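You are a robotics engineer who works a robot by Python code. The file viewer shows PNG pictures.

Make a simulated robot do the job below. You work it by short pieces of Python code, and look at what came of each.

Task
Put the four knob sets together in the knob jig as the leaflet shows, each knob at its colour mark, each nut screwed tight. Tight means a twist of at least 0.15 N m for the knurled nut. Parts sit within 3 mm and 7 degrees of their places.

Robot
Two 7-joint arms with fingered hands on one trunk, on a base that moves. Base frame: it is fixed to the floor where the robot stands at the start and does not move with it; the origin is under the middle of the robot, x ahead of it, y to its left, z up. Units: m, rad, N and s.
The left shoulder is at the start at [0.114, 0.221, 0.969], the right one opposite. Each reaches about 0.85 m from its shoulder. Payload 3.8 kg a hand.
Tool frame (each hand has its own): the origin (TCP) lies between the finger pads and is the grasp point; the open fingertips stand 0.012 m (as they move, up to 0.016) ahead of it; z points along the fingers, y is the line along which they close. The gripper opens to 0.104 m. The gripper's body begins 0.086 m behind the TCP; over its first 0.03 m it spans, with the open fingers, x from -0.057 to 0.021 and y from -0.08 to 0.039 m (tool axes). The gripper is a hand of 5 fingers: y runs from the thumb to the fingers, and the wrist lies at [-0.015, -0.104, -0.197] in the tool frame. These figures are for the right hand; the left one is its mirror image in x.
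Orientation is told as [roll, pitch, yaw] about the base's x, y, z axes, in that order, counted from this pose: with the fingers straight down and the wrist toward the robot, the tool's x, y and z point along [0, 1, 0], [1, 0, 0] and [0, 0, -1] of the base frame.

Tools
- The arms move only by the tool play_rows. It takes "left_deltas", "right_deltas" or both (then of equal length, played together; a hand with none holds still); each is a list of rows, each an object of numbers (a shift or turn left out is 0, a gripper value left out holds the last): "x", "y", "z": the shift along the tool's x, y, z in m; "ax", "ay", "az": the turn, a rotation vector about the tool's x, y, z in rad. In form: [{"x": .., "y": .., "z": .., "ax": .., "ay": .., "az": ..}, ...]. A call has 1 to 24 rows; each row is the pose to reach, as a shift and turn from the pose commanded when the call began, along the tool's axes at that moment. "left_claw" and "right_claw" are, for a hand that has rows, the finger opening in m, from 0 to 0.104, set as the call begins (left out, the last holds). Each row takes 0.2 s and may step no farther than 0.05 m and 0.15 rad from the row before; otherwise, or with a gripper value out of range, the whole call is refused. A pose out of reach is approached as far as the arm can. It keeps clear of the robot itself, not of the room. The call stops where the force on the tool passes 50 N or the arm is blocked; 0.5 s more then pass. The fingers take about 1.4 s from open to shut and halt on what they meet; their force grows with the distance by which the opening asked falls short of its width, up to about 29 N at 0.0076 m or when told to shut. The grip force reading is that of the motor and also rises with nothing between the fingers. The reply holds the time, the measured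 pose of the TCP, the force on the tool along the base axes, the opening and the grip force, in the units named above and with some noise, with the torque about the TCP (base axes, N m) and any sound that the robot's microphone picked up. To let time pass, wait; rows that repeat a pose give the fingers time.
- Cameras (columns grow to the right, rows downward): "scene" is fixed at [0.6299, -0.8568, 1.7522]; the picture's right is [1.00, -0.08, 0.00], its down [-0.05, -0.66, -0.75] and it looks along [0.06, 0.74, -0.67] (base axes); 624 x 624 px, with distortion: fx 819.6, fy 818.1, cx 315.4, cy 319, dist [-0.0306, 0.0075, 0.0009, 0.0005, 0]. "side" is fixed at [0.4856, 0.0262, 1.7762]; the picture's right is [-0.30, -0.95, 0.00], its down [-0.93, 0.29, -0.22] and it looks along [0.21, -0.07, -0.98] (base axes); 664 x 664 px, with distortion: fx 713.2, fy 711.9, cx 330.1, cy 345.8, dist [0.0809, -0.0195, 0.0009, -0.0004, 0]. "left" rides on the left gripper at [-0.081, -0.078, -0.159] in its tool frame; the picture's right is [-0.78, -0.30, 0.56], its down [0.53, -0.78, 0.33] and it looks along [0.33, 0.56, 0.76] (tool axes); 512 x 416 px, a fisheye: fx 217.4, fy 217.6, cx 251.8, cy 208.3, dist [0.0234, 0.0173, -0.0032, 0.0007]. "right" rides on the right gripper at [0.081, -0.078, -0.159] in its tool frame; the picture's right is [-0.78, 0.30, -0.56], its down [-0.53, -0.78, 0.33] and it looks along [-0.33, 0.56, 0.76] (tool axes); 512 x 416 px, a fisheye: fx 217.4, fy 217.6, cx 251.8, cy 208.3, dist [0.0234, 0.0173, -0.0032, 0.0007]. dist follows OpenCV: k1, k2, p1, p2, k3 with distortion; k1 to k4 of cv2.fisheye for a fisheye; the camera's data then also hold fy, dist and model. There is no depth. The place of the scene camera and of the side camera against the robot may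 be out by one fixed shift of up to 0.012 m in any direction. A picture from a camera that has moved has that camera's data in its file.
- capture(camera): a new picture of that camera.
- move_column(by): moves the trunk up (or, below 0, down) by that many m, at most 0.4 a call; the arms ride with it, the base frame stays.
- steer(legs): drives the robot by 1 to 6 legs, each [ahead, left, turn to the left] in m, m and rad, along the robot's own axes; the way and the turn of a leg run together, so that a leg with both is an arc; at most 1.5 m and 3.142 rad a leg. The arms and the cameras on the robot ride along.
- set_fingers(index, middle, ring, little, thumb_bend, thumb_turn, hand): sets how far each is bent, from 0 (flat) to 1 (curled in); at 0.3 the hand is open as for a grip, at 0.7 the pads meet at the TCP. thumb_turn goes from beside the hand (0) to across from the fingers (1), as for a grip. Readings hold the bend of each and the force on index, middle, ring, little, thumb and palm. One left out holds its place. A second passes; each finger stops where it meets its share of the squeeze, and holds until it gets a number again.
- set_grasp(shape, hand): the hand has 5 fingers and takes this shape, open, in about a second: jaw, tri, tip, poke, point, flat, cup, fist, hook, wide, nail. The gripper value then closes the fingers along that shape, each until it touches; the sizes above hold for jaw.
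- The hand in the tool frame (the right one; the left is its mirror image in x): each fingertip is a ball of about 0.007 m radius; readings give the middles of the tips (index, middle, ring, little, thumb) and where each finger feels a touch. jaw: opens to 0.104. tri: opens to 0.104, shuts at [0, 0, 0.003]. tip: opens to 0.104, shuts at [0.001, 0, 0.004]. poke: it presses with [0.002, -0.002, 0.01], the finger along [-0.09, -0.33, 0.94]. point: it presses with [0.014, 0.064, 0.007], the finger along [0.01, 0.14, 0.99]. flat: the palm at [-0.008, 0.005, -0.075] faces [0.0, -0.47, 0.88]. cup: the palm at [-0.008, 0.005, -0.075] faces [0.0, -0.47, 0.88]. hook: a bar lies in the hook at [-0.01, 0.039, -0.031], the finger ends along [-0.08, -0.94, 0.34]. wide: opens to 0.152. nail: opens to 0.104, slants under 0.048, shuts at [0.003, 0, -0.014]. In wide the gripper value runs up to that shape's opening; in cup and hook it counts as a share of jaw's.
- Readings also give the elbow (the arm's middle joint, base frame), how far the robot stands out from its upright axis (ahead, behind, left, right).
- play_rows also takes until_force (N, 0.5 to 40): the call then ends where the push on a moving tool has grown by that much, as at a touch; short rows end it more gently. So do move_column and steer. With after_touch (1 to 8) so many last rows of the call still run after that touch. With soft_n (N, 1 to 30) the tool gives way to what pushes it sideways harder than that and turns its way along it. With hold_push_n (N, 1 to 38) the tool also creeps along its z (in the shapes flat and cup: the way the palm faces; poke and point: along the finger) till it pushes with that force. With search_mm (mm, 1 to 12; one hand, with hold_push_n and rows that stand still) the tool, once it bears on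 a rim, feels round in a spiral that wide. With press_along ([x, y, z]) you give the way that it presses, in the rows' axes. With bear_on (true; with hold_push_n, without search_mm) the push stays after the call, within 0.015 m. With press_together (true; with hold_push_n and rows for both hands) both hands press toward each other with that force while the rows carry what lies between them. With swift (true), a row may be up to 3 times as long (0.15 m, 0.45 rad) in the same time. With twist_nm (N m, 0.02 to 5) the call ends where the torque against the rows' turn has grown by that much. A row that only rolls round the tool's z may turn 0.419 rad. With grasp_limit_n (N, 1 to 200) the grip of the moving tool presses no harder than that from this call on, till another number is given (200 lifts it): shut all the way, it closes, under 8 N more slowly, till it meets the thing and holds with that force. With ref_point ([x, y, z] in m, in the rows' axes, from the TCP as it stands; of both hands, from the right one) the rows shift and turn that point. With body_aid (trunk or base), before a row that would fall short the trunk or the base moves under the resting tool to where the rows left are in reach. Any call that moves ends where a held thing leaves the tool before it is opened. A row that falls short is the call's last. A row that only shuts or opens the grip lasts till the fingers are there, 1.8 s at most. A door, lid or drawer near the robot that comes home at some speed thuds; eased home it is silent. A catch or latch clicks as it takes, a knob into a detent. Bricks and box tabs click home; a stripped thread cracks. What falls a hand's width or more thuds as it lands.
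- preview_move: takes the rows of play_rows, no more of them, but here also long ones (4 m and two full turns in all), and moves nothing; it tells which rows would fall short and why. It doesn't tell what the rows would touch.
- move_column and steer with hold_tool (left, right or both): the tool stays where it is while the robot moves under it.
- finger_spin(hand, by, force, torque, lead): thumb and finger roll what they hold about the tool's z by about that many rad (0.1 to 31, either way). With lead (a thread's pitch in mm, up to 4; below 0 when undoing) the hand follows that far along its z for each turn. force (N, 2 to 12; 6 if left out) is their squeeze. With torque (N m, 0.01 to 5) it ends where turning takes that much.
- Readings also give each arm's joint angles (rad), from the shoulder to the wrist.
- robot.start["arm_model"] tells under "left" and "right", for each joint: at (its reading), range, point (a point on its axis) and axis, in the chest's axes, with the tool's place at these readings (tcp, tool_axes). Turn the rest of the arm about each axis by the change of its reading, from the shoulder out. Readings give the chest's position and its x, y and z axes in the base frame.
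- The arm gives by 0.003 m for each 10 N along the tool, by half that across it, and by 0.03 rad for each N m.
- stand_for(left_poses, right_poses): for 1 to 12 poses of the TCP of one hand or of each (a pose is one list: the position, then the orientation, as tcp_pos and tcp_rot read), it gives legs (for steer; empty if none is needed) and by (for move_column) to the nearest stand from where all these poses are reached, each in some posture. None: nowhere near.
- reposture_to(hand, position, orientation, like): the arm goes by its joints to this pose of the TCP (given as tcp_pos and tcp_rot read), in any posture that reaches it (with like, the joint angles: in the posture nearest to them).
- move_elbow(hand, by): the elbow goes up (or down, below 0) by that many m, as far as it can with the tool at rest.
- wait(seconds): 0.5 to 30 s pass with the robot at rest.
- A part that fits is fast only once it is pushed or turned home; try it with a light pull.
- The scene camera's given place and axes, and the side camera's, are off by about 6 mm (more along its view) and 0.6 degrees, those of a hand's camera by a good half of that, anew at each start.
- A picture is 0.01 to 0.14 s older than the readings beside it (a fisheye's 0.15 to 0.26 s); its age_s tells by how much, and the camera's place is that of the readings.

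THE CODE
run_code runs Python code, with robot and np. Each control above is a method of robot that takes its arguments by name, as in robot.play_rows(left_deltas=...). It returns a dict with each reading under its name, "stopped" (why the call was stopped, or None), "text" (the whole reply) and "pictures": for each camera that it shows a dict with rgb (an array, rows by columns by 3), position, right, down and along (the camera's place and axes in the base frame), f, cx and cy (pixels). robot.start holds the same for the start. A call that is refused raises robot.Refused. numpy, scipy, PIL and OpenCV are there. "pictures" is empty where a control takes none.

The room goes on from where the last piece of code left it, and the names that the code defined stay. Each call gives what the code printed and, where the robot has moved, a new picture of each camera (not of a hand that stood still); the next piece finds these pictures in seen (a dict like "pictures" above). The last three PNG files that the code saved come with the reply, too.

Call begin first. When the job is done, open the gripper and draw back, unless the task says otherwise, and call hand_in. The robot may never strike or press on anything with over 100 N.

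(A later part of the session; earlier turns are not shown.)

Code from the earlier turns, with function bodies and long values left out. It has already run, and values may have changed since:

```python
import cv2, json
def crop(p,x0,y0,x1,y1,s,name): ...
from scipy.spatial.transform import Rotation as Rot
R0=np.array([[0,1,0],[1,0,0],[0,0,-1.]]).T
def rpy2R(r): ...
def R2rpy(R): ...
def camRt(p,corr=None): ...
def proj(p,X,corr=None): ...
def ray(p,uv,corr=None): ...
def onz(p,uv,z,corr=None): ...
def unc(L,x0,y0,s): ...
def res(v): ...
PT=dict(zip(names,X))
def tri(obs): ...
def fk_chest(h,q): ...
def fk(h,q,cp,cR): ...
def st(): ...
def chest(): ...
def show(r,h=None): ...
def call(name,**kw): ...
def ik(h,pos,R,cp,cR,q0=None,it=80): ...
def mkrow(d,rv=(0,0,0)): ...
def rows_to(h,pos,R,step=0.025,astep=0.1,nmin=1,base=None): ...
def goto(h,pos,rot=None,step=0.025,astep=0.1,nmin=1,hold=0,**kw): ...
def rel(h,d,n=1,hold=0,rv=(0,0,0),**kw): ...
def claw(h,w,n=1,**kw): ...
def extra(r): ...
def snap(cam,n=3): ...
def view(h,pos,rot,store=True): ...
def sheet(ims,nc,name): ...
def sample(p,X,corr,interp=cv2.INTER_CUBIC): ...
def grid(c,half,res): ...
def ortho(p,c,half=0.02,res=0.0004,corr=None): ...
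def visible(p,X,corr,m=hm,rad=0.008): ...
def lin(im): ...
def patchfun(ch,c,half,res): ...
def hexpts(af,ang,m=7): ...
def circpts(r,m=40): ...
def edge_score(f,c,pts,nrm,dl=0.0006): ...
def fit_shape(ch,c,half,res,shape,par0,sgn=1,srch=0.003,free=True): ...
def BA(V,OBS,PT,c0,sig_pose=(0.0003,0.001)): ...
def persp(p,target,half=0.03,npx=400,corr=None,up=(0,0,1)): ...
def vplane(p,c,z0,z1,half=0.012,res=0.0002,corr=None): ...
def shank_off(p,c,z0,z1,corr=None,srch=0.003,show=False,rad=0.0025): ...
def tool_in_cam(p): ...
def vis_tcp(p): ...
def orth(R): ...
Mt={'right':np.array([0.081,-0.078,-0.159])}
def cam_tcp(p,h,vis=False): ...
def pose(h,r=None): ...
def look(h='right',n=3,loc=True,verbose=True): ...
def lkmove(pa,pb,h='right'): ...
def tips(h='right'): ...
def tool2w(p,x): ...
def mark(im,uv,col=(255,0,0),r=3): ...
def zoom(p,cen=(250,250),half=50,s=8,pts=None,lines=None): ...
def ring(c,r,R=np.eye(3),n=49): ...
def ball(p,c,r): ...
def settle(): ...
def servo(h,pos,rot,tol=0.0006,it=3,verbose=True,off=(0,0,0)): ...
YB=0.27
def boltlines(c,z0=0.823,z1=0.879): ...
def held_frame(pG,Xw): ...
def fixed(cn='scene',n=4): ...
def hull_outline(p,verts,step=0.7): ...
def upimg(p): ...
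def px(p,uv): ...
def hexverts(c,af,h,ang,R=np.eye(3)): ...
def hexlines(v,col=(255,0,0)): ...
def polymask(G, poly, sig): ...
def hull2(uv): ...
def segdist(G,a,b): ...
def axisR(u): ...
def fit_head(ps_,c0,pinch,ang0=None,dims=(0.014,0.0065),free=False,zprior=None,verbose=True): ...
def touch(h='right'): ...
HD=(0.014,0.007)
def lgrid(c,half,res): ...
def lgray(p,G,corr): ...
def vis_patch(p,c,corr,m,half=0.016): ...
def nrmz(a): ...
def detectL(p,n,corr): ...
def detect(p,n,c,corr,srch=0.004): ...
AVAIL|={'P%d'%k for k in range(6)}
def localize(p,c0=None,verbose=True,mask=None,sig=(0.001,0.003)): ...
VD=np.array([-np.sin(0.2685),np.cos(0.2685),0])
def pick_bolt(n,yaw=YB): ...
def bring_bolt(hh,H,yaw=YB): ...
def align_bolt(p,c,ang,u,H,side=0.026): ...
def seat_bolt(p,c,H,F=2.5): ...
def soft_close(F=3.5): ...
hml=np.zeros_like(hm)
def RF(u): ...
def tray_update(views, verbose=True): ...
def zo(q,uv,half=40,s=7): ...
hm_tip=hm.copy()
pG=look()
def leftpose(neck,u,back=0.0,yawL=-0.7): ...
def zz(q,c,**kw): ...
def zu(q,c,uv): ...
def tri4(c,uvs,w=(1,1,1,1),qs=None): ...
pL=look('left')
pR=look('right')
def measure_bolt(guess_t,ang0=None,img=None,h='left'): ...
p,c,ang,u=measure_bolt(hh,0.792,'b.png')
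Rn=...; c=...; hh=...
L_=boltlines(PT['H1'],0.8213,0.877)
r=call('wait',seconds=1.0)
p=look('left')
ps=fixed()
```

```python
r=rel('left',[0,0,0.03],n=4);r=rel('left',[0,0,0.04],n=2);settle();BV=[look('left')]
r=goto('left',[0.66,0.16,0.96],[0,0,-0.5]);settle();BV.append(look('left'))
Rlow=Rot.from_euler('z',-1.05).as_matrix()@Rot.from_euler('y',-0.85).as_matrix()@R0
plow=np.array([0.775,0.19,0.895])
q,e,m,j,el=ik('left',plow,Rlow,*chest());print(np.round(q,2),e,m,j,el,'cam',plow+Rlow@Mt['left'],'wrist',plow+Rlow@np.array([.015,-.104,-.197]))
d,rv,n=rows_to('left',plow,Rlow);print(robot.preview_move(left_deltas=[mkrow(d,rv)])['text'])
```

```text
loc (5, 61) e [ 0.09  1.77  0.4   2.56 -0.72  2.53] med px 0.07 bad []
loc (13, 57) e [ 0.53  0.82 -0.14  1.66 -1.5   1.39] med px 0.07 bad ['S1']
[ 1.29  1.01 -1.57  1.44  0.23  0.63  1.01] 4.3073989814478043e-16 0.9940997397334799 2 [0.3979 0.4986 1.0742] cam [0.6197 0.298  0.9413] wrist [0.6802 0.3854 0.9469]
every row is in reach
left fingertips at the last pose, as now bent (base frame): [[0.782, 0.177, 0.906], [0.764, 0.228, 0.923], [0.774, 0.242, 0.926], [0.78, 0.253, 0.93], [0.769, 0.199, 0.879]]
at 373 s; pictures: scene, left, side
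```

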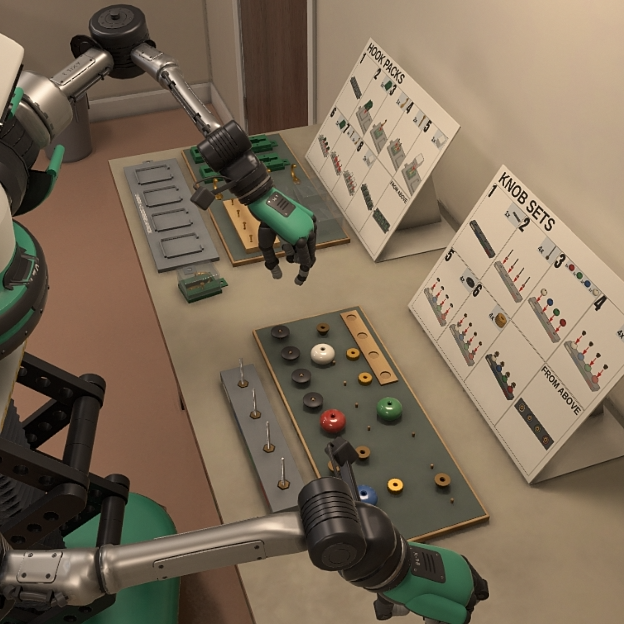

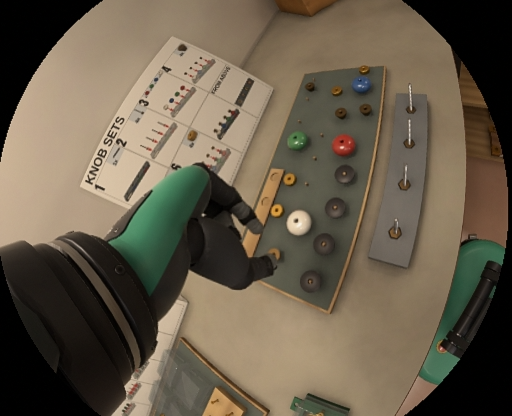

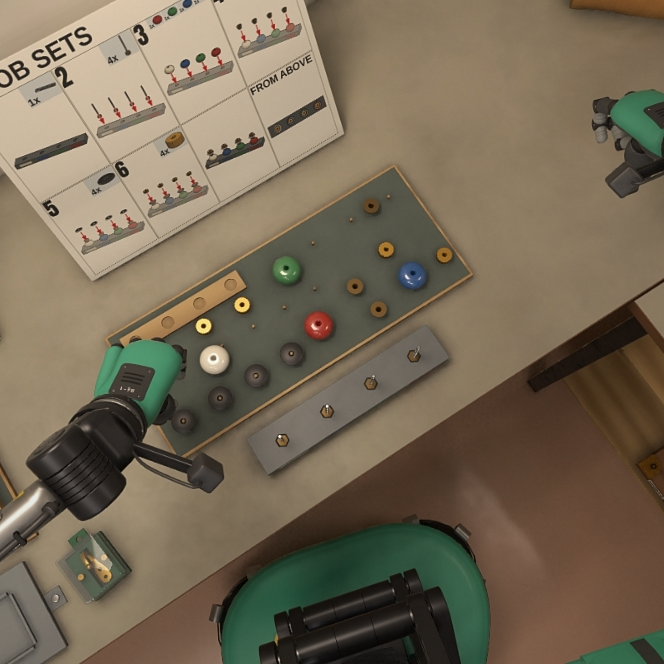

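```python
ims=[]
for q,ns in ((pL,['S1','D1','D2','Kw']),(pR,['D1','D2','D3','D4']),(pG,['S1','D1','Kw','N1'])):
    for n in ns:
        R,t=camRt(q);d=PT[n]-t;print(n,'%.2f %.0f'%(np.linalg.norm(d),np.degrees(np.arcsin(-d[2]/np.linalg.norm(d)))),end='; ')
        ims.append(persp(q,PT[n]-[0,0,.006],0.026,350))
sheet(ims,4,'a.png')
```

```text
S1 0.28 62; D1 0.25 76; D2 0.27 68; Kw 0.28 58; D1 0.26 53; D2 0.23 64; D3 0.21 77; D4 0.21 85; S1 0.16 63; D1 0.16 63; Kw 0.14 78; N1 0.16 61;
at 373 s; pictures: a.png
```

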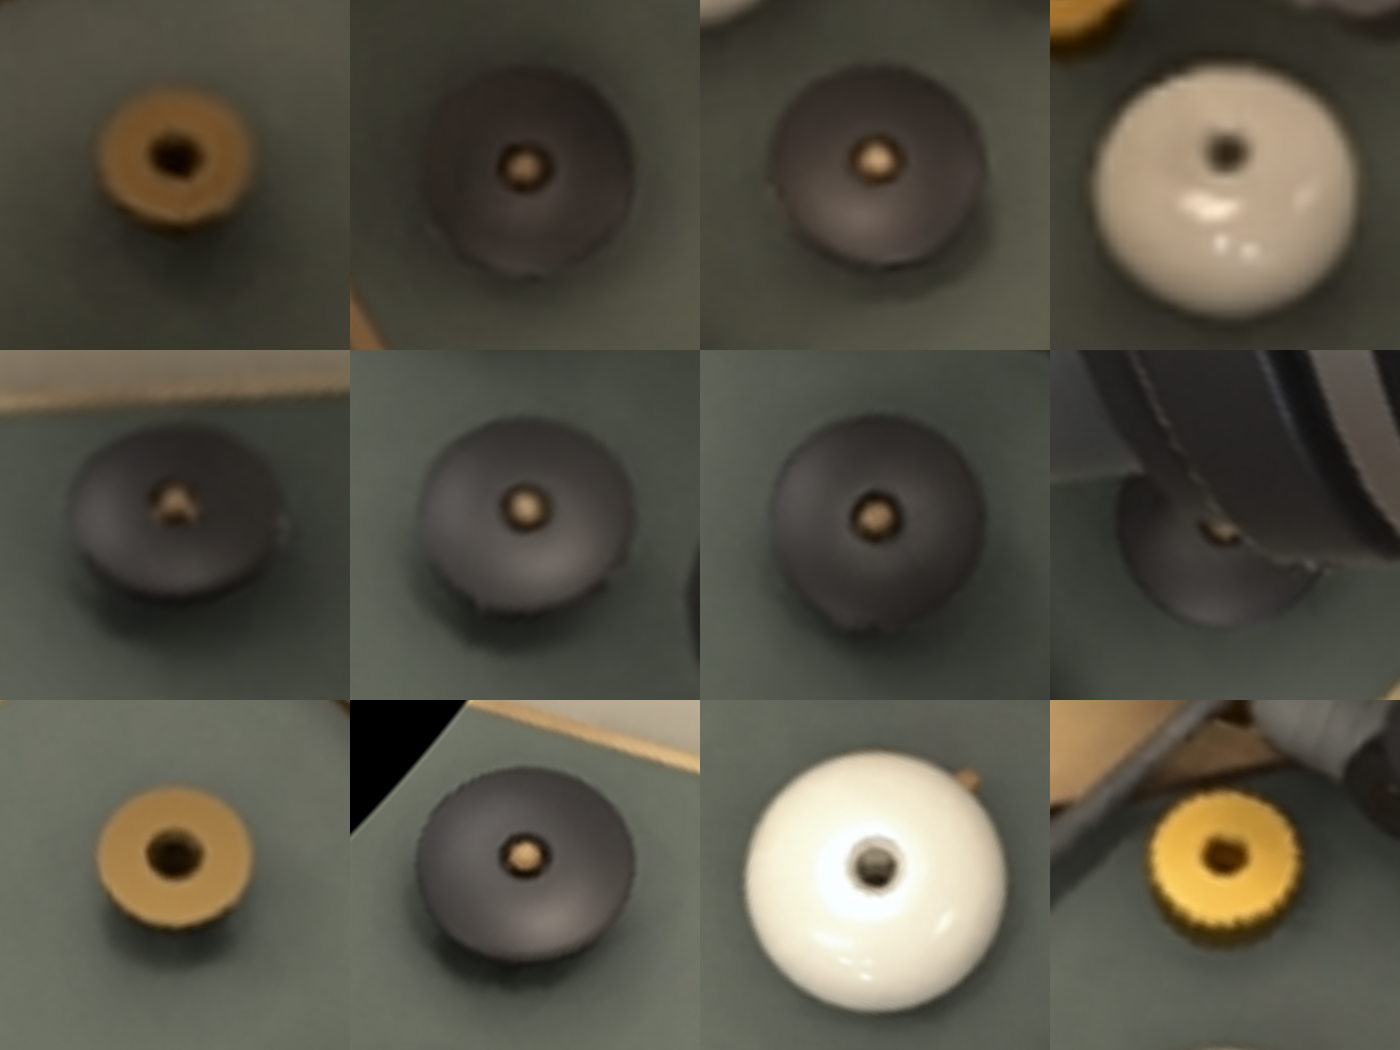

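```python
r=goto('left',[0.64,0.38,1.05],[0,0,-0.2],step=0.035)
for yw,pt,pos in ((0.5,-0.95,[0.76,-0.23,0.895]),(0.7,-0.95,[0.78,-0.22,0.895]),(0.3,-0.95,[0.78,-0.26,0.895])):
    Rl_=rpy2R([0,pt,yw]);pos=np.array(pos)
    q,e,m,j,el=ik('right',pos,Rl_,*chest());print(np.round(q,2),e,m,j,el,'cam',pos+Rl_@Mt['right'],'wrist',pos+Rl_@np.array([-.015,-.104,-.197]))
    d,rv,n=rows_to('right',pos,Rl_);print(robot.preview_move(right_deltas=[mkrow(d,rv)])['text'])
```

```text
[ 0.26  1.17 -0.49  1.76 -2.49 -0.31 -2.71] 3.569947733023552e-16 0.2894003860790395 6 [ 0.2711 -0.4369  1.0222] cam [ 0.5678 -0.2427  0.924 ] wrist [ 0.5735 -0.349   0.925 ]
every row is in reach
right fingertips at the last pose, as now bent (base frame): [[0.763, -0.226, 0.923], [0.73, -0.257, 0.918], [0.73, -0.275, 0.921], [0.73, -0.287, 0.924], [0.736, -0.241, 0.882]]
[ 1.19  1.23 -1.56  1.53 -2.4  -0.62 -2.56] 1.221002290670272e-16 0.4405765274101636 6 [ 0.339  -0.4391  1.0827] cam [ 0.5942 -0.2706  0.924 ] wrist [ 0.6208 -0.3737  0.925 ]
right hand would fall short: row 1 (row 1: joint 7 at its end (1 is at the shoulder); short by 0.162 m and 0.925 rad; another posture of the arm reaches the last pose; with body_aid the robot looks for a place from which the rows are in reach)
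right fingertips at the last pose, as now bent (base frame): [[0.782, -0.216, 0.923], [0.756, -0.252, 0.918], [0.759, -0.27, 0.921], [0.762, -0.282, 0.924], [0.759, -0.235, 0.882]]
[ 0.1   0.93 -0.18  1.77 -2.61 -0.09 -2.78] 2.3172890256504574e-16 0.22237017523848124 6 [ 0.2525 -0.4033  0.964 ] cam [ 0.5892 -0.2342  0.924 ] wrist [ 0.5736 -0.3396  0.925 ]
every row is in reach
right fingertips at the last pose, as now bent (base frame): [[0.783, -0.256, 0.923], [0.745, -0.28, 0.918], [0.741, -0.298, 0.921], [0.739, -0.31, 0.924], [0.754, -0.265, 0.882]]
at 375 s; pictures: scene, left, side
```

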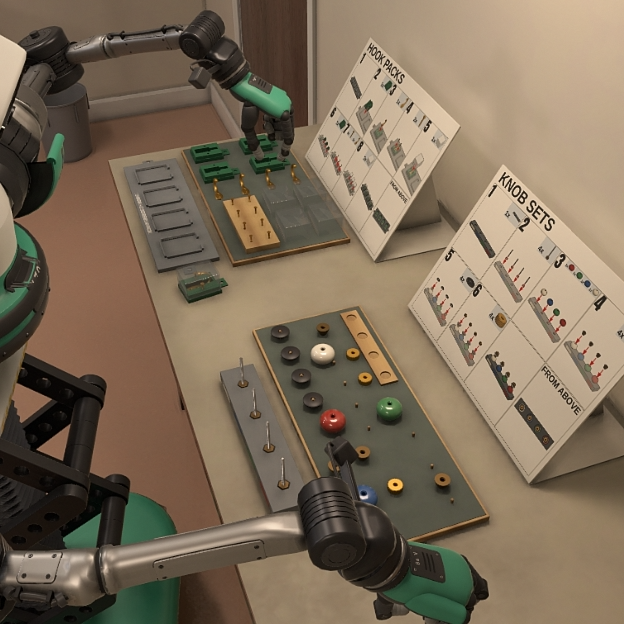

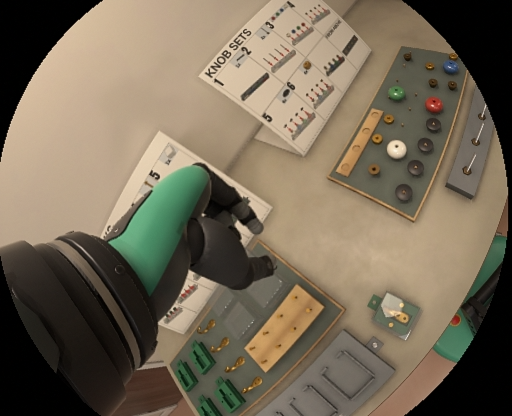

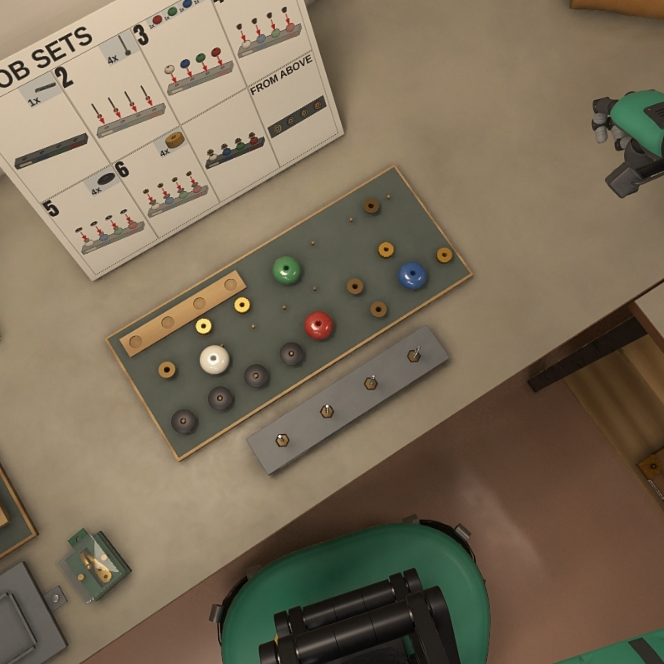

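```python
call('set_grasp',shape='tri',hand='right');claw('right',0.052,n=2)
hm=hm_tip.copy()
r=goto('right',[0.80,-0.27,0.93],[0,-0.4,0.25],step=0.03,astep=0.08);show(r,'right')
r=goto('right',[0.81,-0.255,0.865],[-0.25,-0.75,0.3],step=0.015,astep=0.05);show(r,'right');settle()
pLow=look();print(pLow['position'],tips())
ims=[]
for n in ['S2','S3','S4','N3','Kb','Kg','Kr','D4']:
    R,t=camRt(pLow);d=PT[n]-t;print(n,'%.2f %.0f'%(np.linalg.norm(d),np.degrees(np.arcsin(-d[2]/np.linalg.norm(d)))),end='; ')
    ims.append(persp(pLow,PT[n]-[0,0,.008],0.026,350))
sheet(ims,4,'a.png')
```

```text
t=378.9 stopped=None
 right pos [ 0.8017 -0.269   0.9296] rot [ 0.    -0.4    0.254] F [0.3, -0.6, -1.1] M [-0.02, -0.03, -0.01] w 0.0512 gf 0.0 ff [0.1, 0.1, 0.0, 0.0, 0.1, 0.0] q [ 1.24  1.28 -1.23  1.76 -2.12  0.48 -2.68]
t=381.1 stopped=None
 right pos [ 0.8095 -0.2556  0.8652] rot [-0.248 -0.747  0.299] F [-0.2, 0.2, -0.6] M [0.0, 0.01, -0.02] w 0.0512 gf 0.2 ff [0.0, 0.0, 0.0, 0.1, 0.0, 0.0] q [ 0.21  0.61 -0.12  1.78 -2.87  0.34 -2.98]
loc (0, 45) e [-1.49  0.15  0.63 -1.69  0.86 -0.1 ] med px 0.03 bad []
[ 0.6326 -0.1872  0.91  ] [[ 0.0081  0.0334  0.0043]
 [-0.0086  0.0334  0.0043]
 [-0.0253 -0.0064 -0.0561]
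 [-0.0362 -0.0085 -0.0625]
 [ 0.0005 -0.0344  0.0029]]
S2 0.17 29; S3 0.14 38; S4 0.25 20; N3 0.19 28; Kb 0.14 33; Kg 0.26 17; Kr 0.19 23; D4 0.23 22;
at 382 s; pictures: scene, right, side, a.png
```

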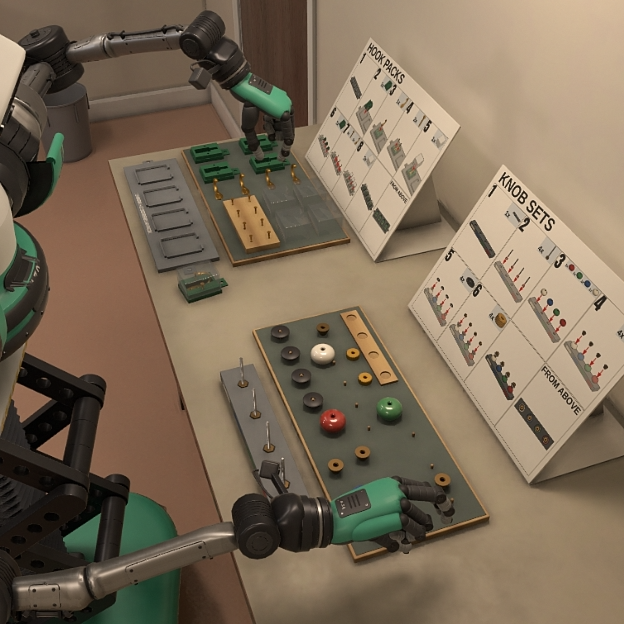

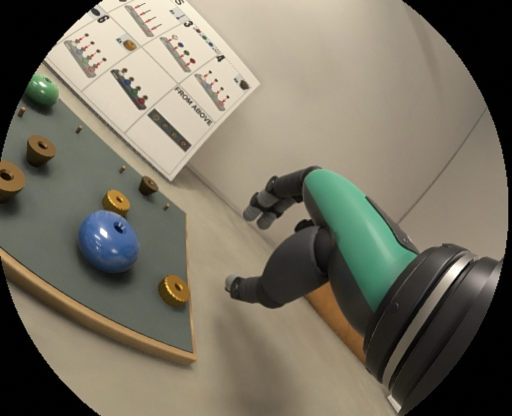

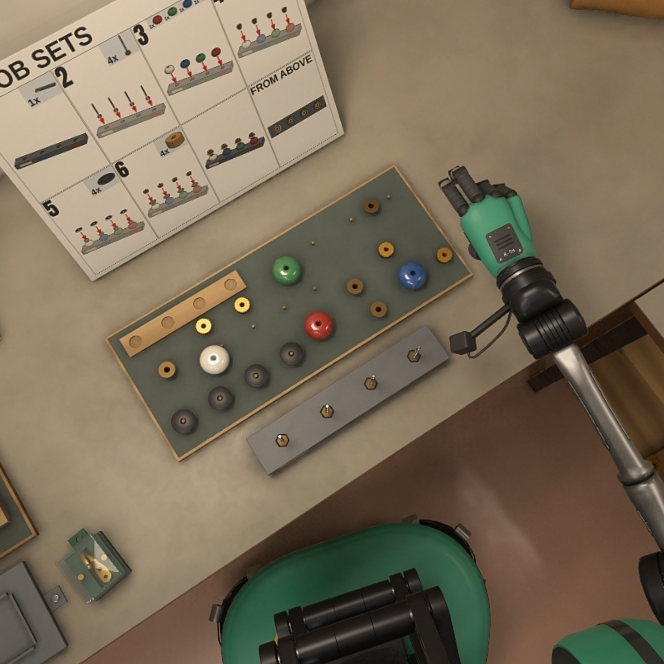

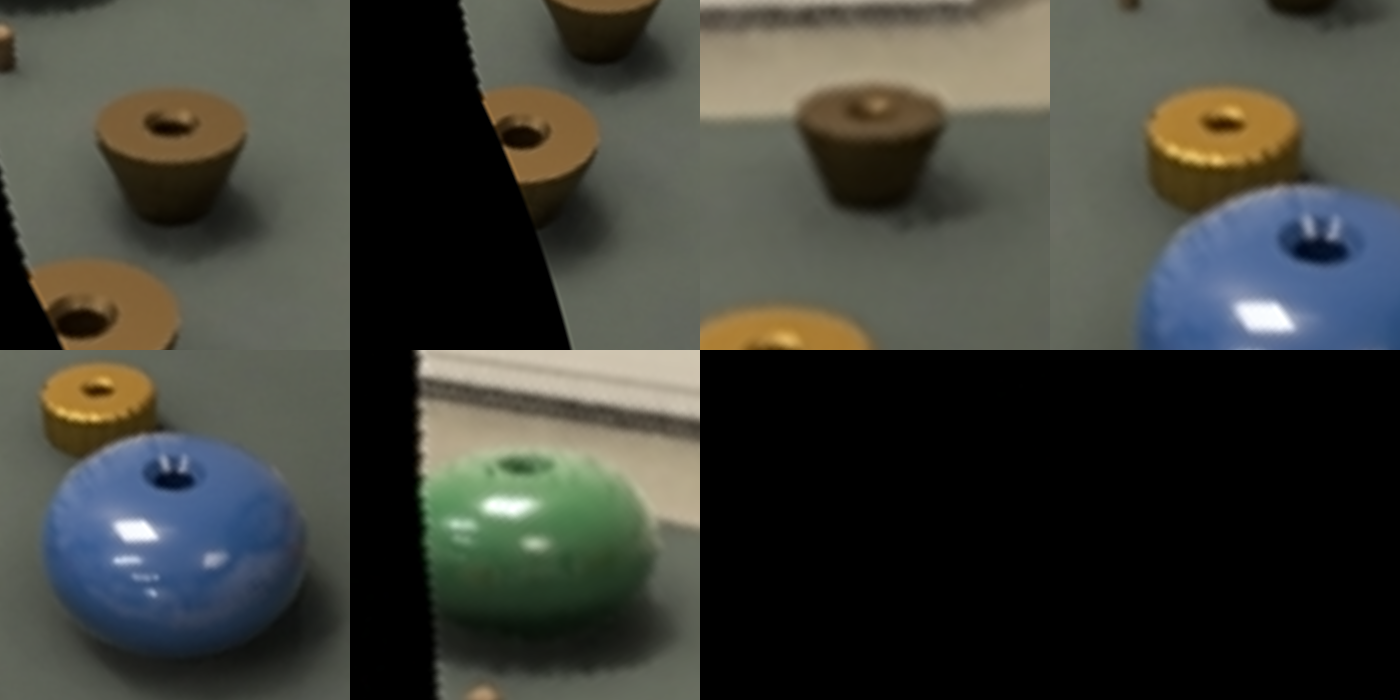

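```python
r=rel('right',[0,-0.03,0.05],n=4)
r=goto('right',[0.80,-0.27,0.95],[0,-0.4,0.25],step=0.015,astep=0.05)
r=goto('right',[0.74,-0.22,0.94],[0,0,0.2],step=0.03,astep=0.08);show(r,'right');print(r['right_elbow'])
for pos,yw in (([0.74,-0.22,0.91],0.2),([0.68,-0.14,0.915],0.1),([0.66,-0.04,0.915],0.2),([0.74,0.03,0.90],0.2),([0.82,-0.09,0.89],0.1)):
    goto('right',pos,[0,0,yw]);settle();BV.append(look())
for k in (1,2,3,4): PT['Q%d'%k]=PT['H%d'%k]*[1,1,0]+[0,0,0.8213]
def refine(n,views,maxang=0.7,srch=0.002,fixz=False):
    ob=[]
    for q in views:
        R,t=camRt(q);d=PT[n]-t
        if visible(q,PT[n],q['corr'],hm if q['cam']=='right' else hml,0.011) and np.arccos(-d[2]/np.linalg.norm(d))<maxang:
            X_,par,s=detect(q,n,PT[n],q['corr'],srch)
            if s>2: ob.append((q,proj(q,X_,q['corr']),X_,par))
    if not ob: print(n,'unseen');return PT[n]
    Xs=np.array([o[2] for o in ob])
    Xt=tri([(o[0],o[1],o[0]['corr']) for o in ob]) if len(ob)>1 else Xs[0]
    print(n,len(ob),'mean',np.round((Xs.mean(0)-PT[n])*1e3,2),'sd',np.round(Xs.std(0)[:2]*1e3,2),'tri',np.round((Xt-PT[n])*1e3,2),np.round(np.mean([o[3] for o in ob],0),2))
    return Xs.mean(0) if fixz else Xt
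NEW={n:refine(n,BV) for n in ['Q1','Q2','Q3','Q4','Kw','Kb','Kg','Kr','S1','S2','S3','S4','N1','N2','N3','N4','D1','D2','D3','D4']}
```

```text
t=386.6 stopped=None
 right pos [ 0.7401 -0.2211  0.9399] rot [-0.003  0.002  0.202] F [0.1, 0.0, 0.6] M [0.01, -0.01, 0.01] w 0.0512 gf 0.1 ff [0.1, 0.0, 0.0, 0.1, 0.0, 0.1] q [ 0.92  1.01 -0.62  1.87 -2.15  1.3  -2.75]
[0.3657, -0.4128, 1.0462]
loc (14, 31) e [ 0.39  0.94  0.21 -0.7  -1.11 -1.35] med px 0.04 bad []
loc (16, 41) e [-0.49  0.47 -0.17 -0.07  0.12  0.1 ] med px 0.03 bad []
loc (12, 63) e [ 0.41  0.59 -2.47  1.19  1.36  0.42] med px 0.05 bad []
loc (10, 62) e [ 0.58  0.77 -1.16  0.13 -0.39 -0.22] med px 0.04 bad ['S3']
loc (12, 40) e [-0.79 -0.5  -0.17  2.06  0.38  0.3 ] med px 0.04 bad ['Kg', 'Kr']
Q1 4 mean [-0.09  0.25  0.  ] sd [0.16 0.52] tri [-0.15  0.25  0.92] [13.03  7.99]
Q2 5 mean [-0.12  0.3   0.  ] sd [0.2  0.47] tri [-0.14  0.38  0.41] [12.97  9.19]
Q3 6 mean [-0.02  0.29  0.  ] sd [0.27 0.63] tri [-0.04  0.42  0.39] [13.01  8.98]
Q4 2 mean [-0.    0.09  0.  ] sd [0.15 0.16] tri [-0.06  0.19  1.01] [13.25  7.94]
Kw 3 mean [-0.25  0.17  0.  ] sd [0.09 0.14] tri [-0.36  0.13  0.24] [3.01]
Kb 3 mean [-0.08  0.27  0.  ] sd [0.09 0.22] tri [-0.25  0.44  0.45] [2.95]
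Kg 1 mean [-0.32  0.59  0.  ] sd [0. 0.] tri [-0.32  0.59  0.  ] [3.61]
Kr 5 mean [-0.11  0.1   0.  ] sd [0.2  0.32] tri [-0.02  0.09 -0.24] [3.28]
S1 2 mean [-0.32 -0.92  0.  ] sd [0.34 0.97] tri [-1.26 -1.6   2.3 ] [10.43]
S2 3 mean [0.17 0.06 0.  ] sd [0.14 0.16] tri [-0.03  0.09  0.54] [10.93]
S3 3 mean [0.11 0.01 0.  ] sd [0.12 0.05] tri [0.05 0.05 0.31] [10.93]
S4 unseen
N1 3 mean [-0.13  0.06  0.  ] sd [0.11 0.06] tri [-0.17  0.03  0.1 ] [10.63]
N2 3 mean [-0.03  0.22  0.  ] sd [0.04 0.29] tri [ 0.19  0.23 -0.45] [10.67]
N3 1 mean [0.06 0.18 0.  ] sd [0. 0.] tri [0.06 0.18 0.  ] [10.57]
N4 1 mean [0.14 0.12 0.  ] sd [0. 0.] tri [0.14 0.12 0.  ] [10.81]
D1 3 mean [-0.2   0.02  0.  ] sd [0.08 0.03] tri [-0.19  0.03 -0.02] [1.7]
D2 4 mean [-0.1  0.1  0. ] sd [0.13 0.08] tri [-0.11  0.08  0.02] [1.77]
D3 5 mean [-0.09 -0.18  0.  ] sd [0.2  0.16] tri [ 0.04 -0.14 -0.28] [1.61]
D4 7 mean [-0.04  0.03  0.  ] sd [0.1  0.18] tri [-0.08  0.03  0.09] [1.92]
at 396 s; pictures: scene, right, side
```

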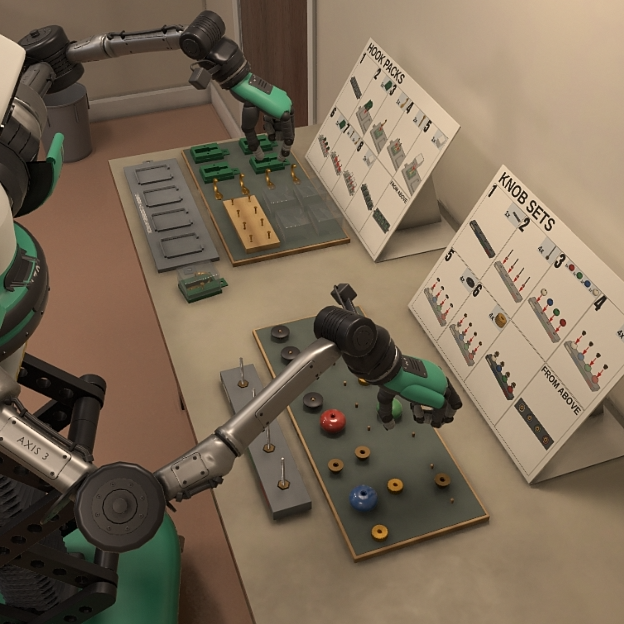

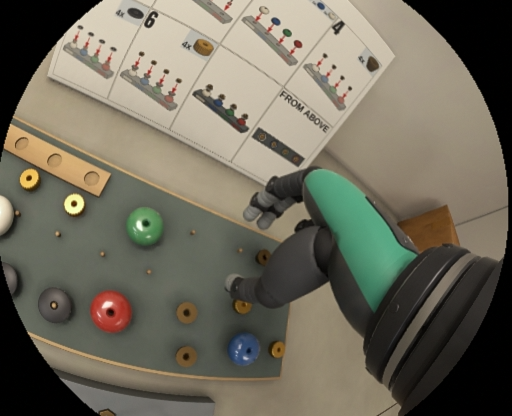

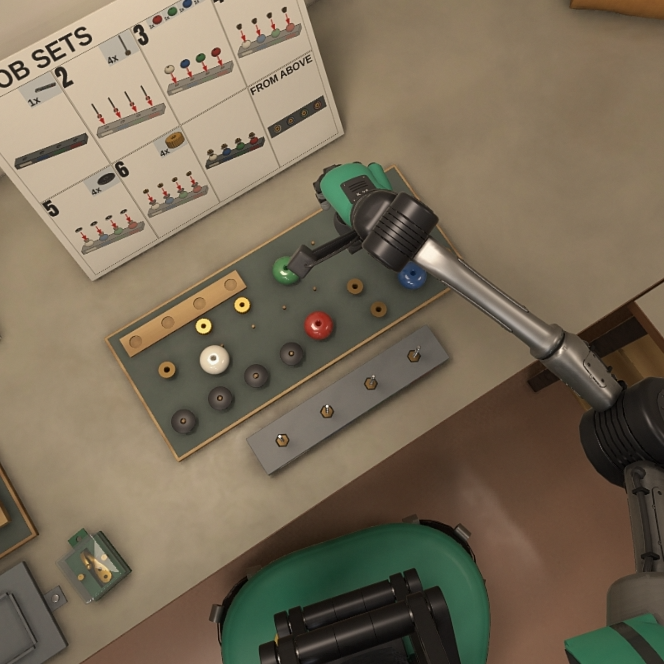

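```python
r=call('move_elbow',hand='right',by=0.07);print(r['right_joint angles'],r['right_elbow'])
for k in (1,2,3,4): PT['Q%d'%k]=np.r_[(NEW['Q%d'%k][:2]+PT['H%d'%k][:2])/2,0.822]
AVAIL|={'N1','N4'}
for n in ('Kw','Kb','Kr','S2','S3','N1','N2'): PT[n]=np.r_[(NEW[n][:2]+PT[n][:2])/2,PT[n][2]]
PT['N4']=np.r_[NEW['N4'][:2],PT['N4'][2]]
for n in ('Kw','Kb','Kr','Kg'): PT[n][2]=0.8355
cv2.fillPoly(hm,[np.array([(238,215),(250,190),(275,175),(280,232),(255,235)])],1)
PK=np.array([-0.001,0.0012,0.0])
def knoblines(c,R=np.eye(3),p=None):
    th=np.linspace(-1.35,1.35,13);pts=np.vstack([ring(np.array(c)+R[:,2]*0.0125*np.sin(t),0.019*np.cos(t),R,37) for t in th])
    h=cv2.convexHull(proj(p,pts,p['corr']).astype(np.float32),returnPoints=False)[:,0]
    return [(pts[np.r_[h,h[0]]],(255,255,0)),(ring(np.array(c)+R[:,2]*0.0115,0.0035,R),(255,255,0))]
def over(n,z,yaw,off,it=3,tol=0.0006):
    goto('right',np.r_[PT[n][:2],max(0.90,z+0.05)],[0,0,yaw],step=0.03)
    goto('right',np.r_[PT[n][:2],z+0.03]-rpy2R([0,0,yaw])@off,[0,0,yaw],step=0.02);settle()
    p=look(verbose=False);X_,par,s=detect(p,n,PT[n],p['corr'],0.002);print('seen offset',np.round((X_-PT[n])*1e3,2),par,round(s,1))
    AVAIL.discard(n)
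    servo('right',np.r_[PT[n][:2],z+0.018],[0,0,yaw],it=1,tol=0.001,off=off,verbose=False)
    return servo('right',np.r_[PT[n][:2],z],[0,0,yaw],it=it,tol=tol,off=off)
def knobview(ps_,c,R=np.eye(3),name='a.png',extra_=[]):
    sheet([zoom(q,proj(q,c,q['corr']),*((40,9) if q['cam'] in('right','left') else (30,12)),lines=knoblines(c,R,q)+extra_) for q in ps_],2,name)
p=over('Kr',0.8275,YB,PK);ps=fixed();cK=np.r_[PT['Kr'][:2],0.824]
r=claw('right',0.0,n=3,grasp_limit_n=6);r=call('wait',seconds=1);print(r['right_finger forces'],r['right_width'],touch(),tips()[[0,1,4]].ravel(),r['right_force'])
pG=look();ps2=fixed();knobview([p,ps,pG,ps2],cK)
```

```text
[1.412, 0.665, -1.319, 1.503, -2.25, 1.131, -2.349] [0.4705, -0.3355, 1.0839]
seen offset [-0.02 -2.11  0.  ] [3.9153] 1.3
 servo err [ -0.3   -1.   -17.63] [-3.  -0.6 -0.8]
 servo err [-0.02  0.24 -0.28] [-2.8 -1.8 -0.9]
[0.0, 0.0, 0.0, 0.0, 0.0, 0.1] 0.0001 None [ 0.0089  0.0028  0.0039 -0.0091  0.0028  0.0047  0.     -0.0055  0.0024] [0.1, 0.3, -0.5]
loc (8, 50) e [-1.07 -0.4  -0.57 -0.39 -0.5  -0.68] med px 0.03 bad []
at 407 s; pictures: scene, right, side, a.png
```

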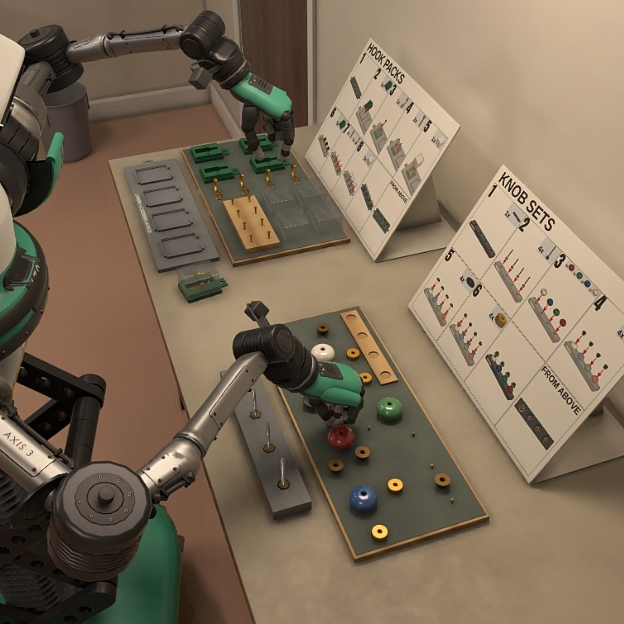

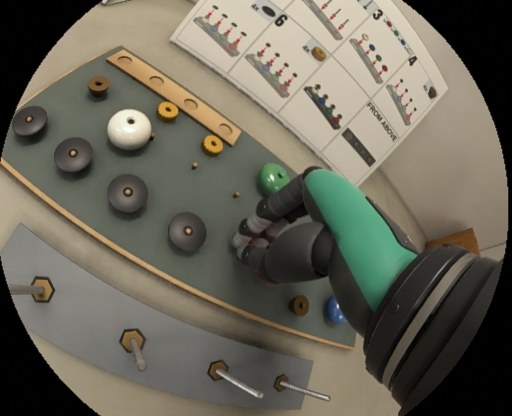

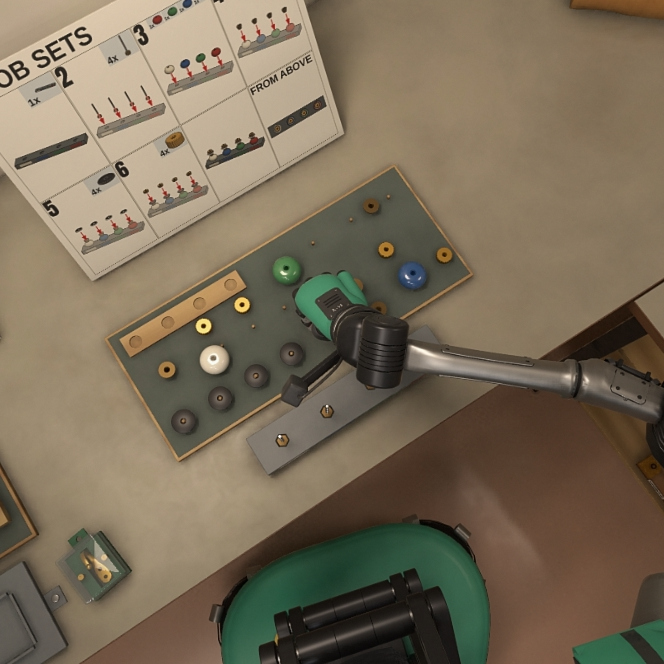

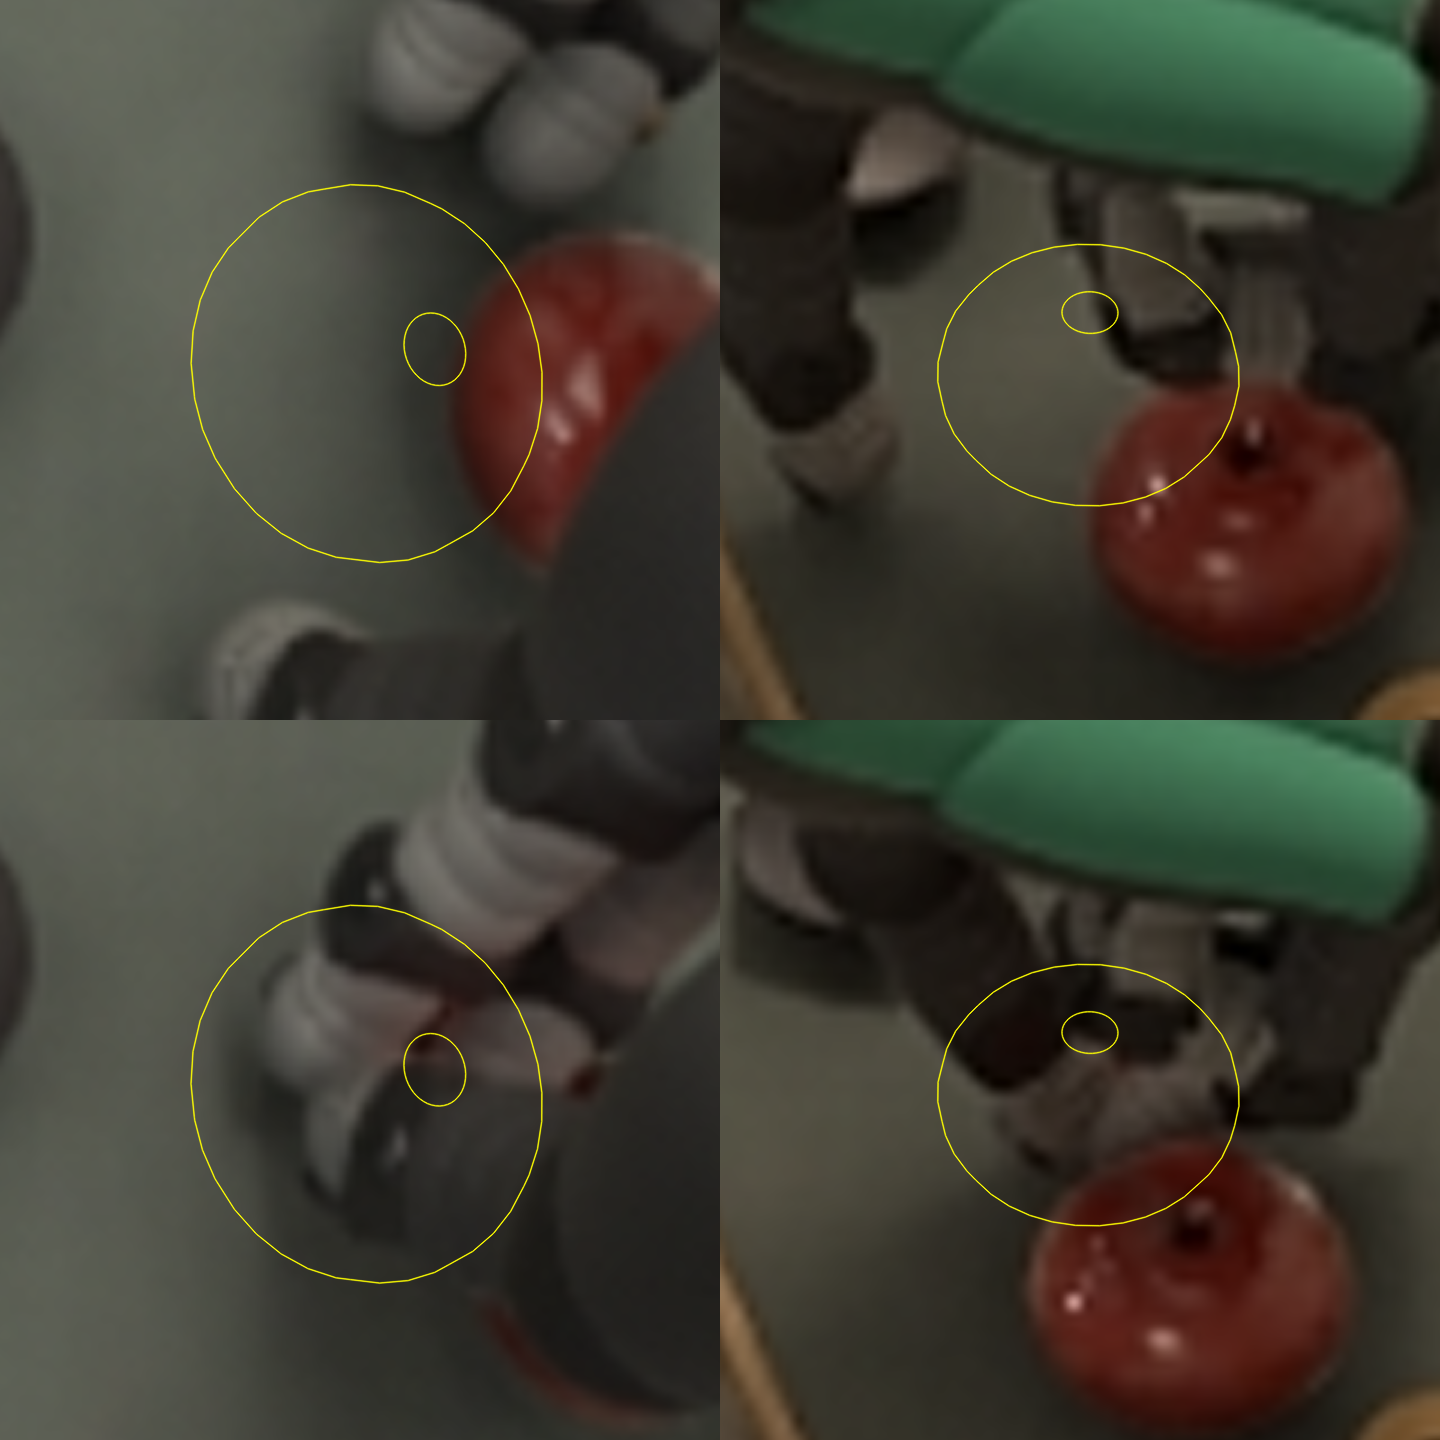

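```python
print(fk('right',[1.412, 0.665, -1.319, 1.503, -2.25, 1.131, -2.349],*chest())[0],p['vt'][0],PT['Kr'],st()['time_s'])
r=rel('right',[0,0,0.08],n=6);print(extra(r));claw('right',0.054,n=2)
goto('right',[0.76,-0.16,0.91],[0,0,0.2]);settle();p=look();pd=fixed('side');ps=fixed()
def ortho_all(q,z=0.825):
    return np.clip(ortho(q,np.array([0.745,-0.05,z]),0.14,0.0004,q['corr']),0,255)
sheet([ortho_all(BV[2]),ortho_all(p)],2,'a.png')
```

```text
[ 0.8217 -0.0901  0.8923] [ 0.714  -0.028   0.8278] [ 0.7154 -0.0284  0.8355] 407.3
["right joints allow a turn about the tool's z of: [5.585, -0.524]"]
loc (14, 40) e [-0.25 -0.02  0.33 -0.44 -1.24 -1.07] med px 0.04 bad []
at 413 s; pictures: scene, right, side, a.png
```

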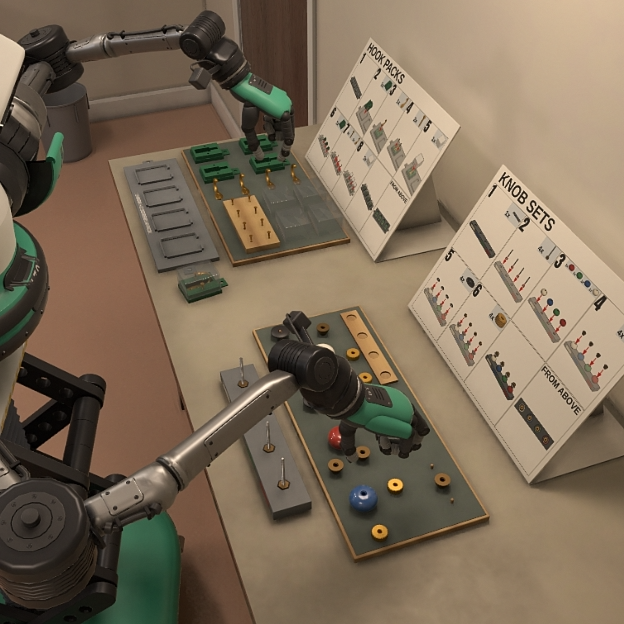

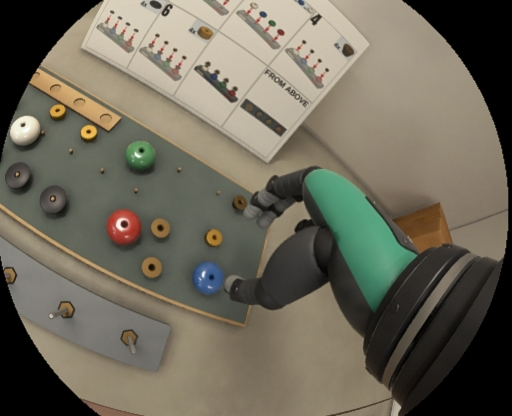

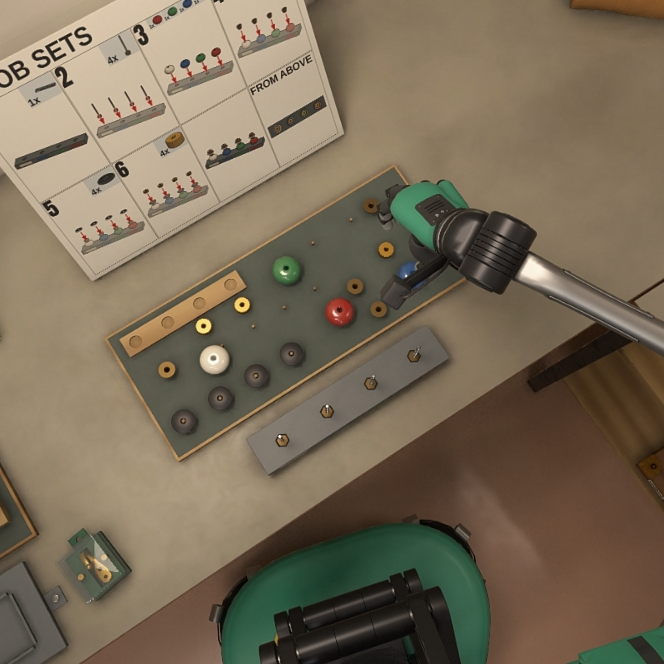

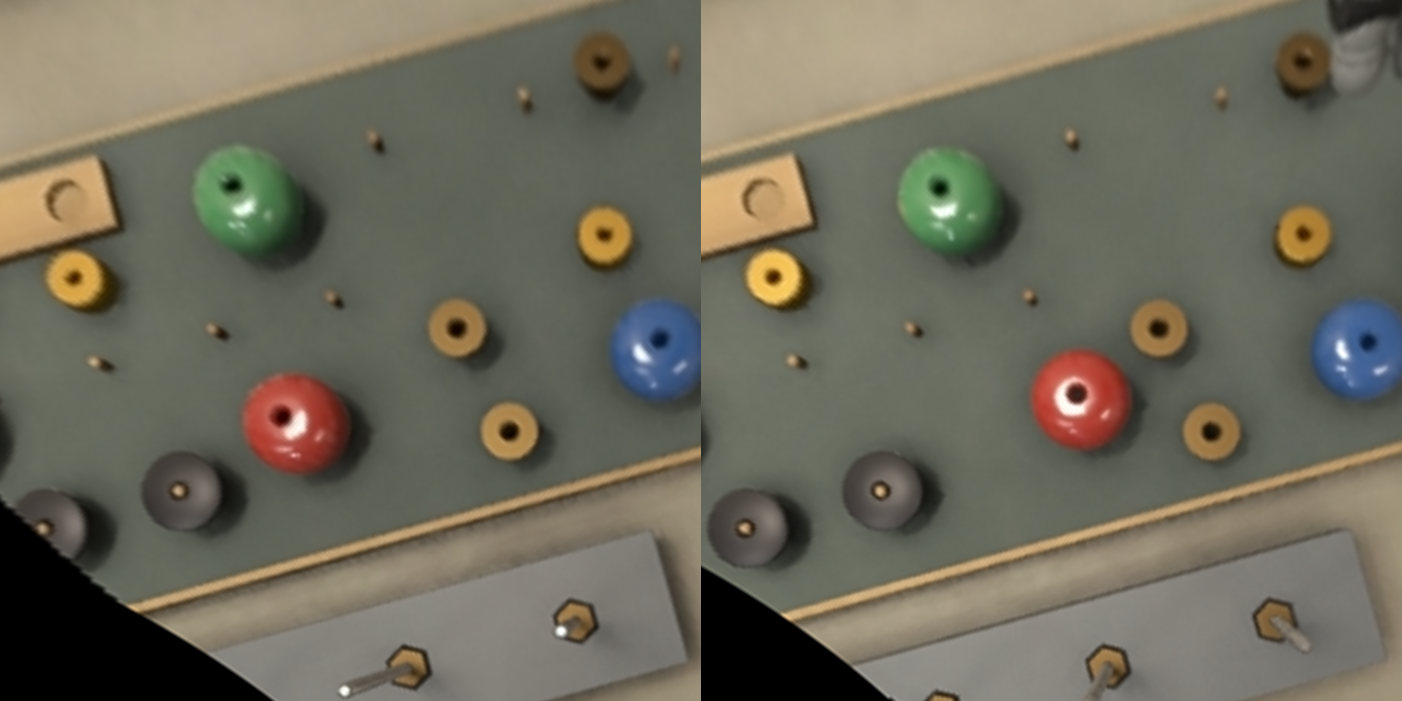

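```python
PT['Kr']=np.array([0.7245,-0.061,0.8355])
for q in (p,):
    X_,par,s=detect(q,'Kr',PT['Kr'],q['corr'],0.005);print(X_,par,s);PT['Kr']=X_
X_,par,s=detect(pd,'Kr',PT['Kr'],pd['corr'],0.003);print('side',X_,par,s)
_rel=rel
def rel(*a,**k):
    r=_rel(*a,**k)
    if r['stopped'] and 'until_force' not in k: print('STOPPED',r['stopped'])
    ex=[l for l in extra(r) if 'joints allow' not in l and not l.startswith('stopped in row')]
    if ex: print('  note:',ex)
    return r
def check(p,n,tag=''):
    X_,par,s=detect(p,n,PT[n],p['corr'],0.0024);print(' ',tag,n,'seen off',np.round((X_-PT[n])[:2]*1e3,2),np.round(par,1),'score %.1f'%s);return X_,s
YK=0.15
claw('right',0.049,n=2)
goto('right',np.r_[PT['Kr'][:2],0.90],[0,0,YK]);settle();pa=look(verbose=False);check(pa,'Kr','0.90')
pb=servo('right',np.r_[PT['Kr'][:2],0.858],[0,0,YK],it=1,tol=0.001,off=PK);check(pb,'Kr','0.858')
ps=fixed();cK=np.r_[PT['Kr'][:2],0.824];knobview([pa,pb,ps],cK)
```

```text
[ 0.7253 -0.0618  0.8355] [3.9073] 8.943360328674316
side [ 0.7249 -0.0615  0.8355] [3.516] 6.068446159362793
  0.90 Kr seen off [-0.54  0.21] [3.] score 6.1
 servo err [  0.28   1.46 -39.72] [-0.4 -1.2 -4.4]
 servo err [-0.63 -0.57 -0.09] [-0.2 -1.1 -4.1]
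  0.858 Kr seen off [-0.43  0.38] [3.] score 6.1
at 418 s; pictures: scene, right, side, a.png
```

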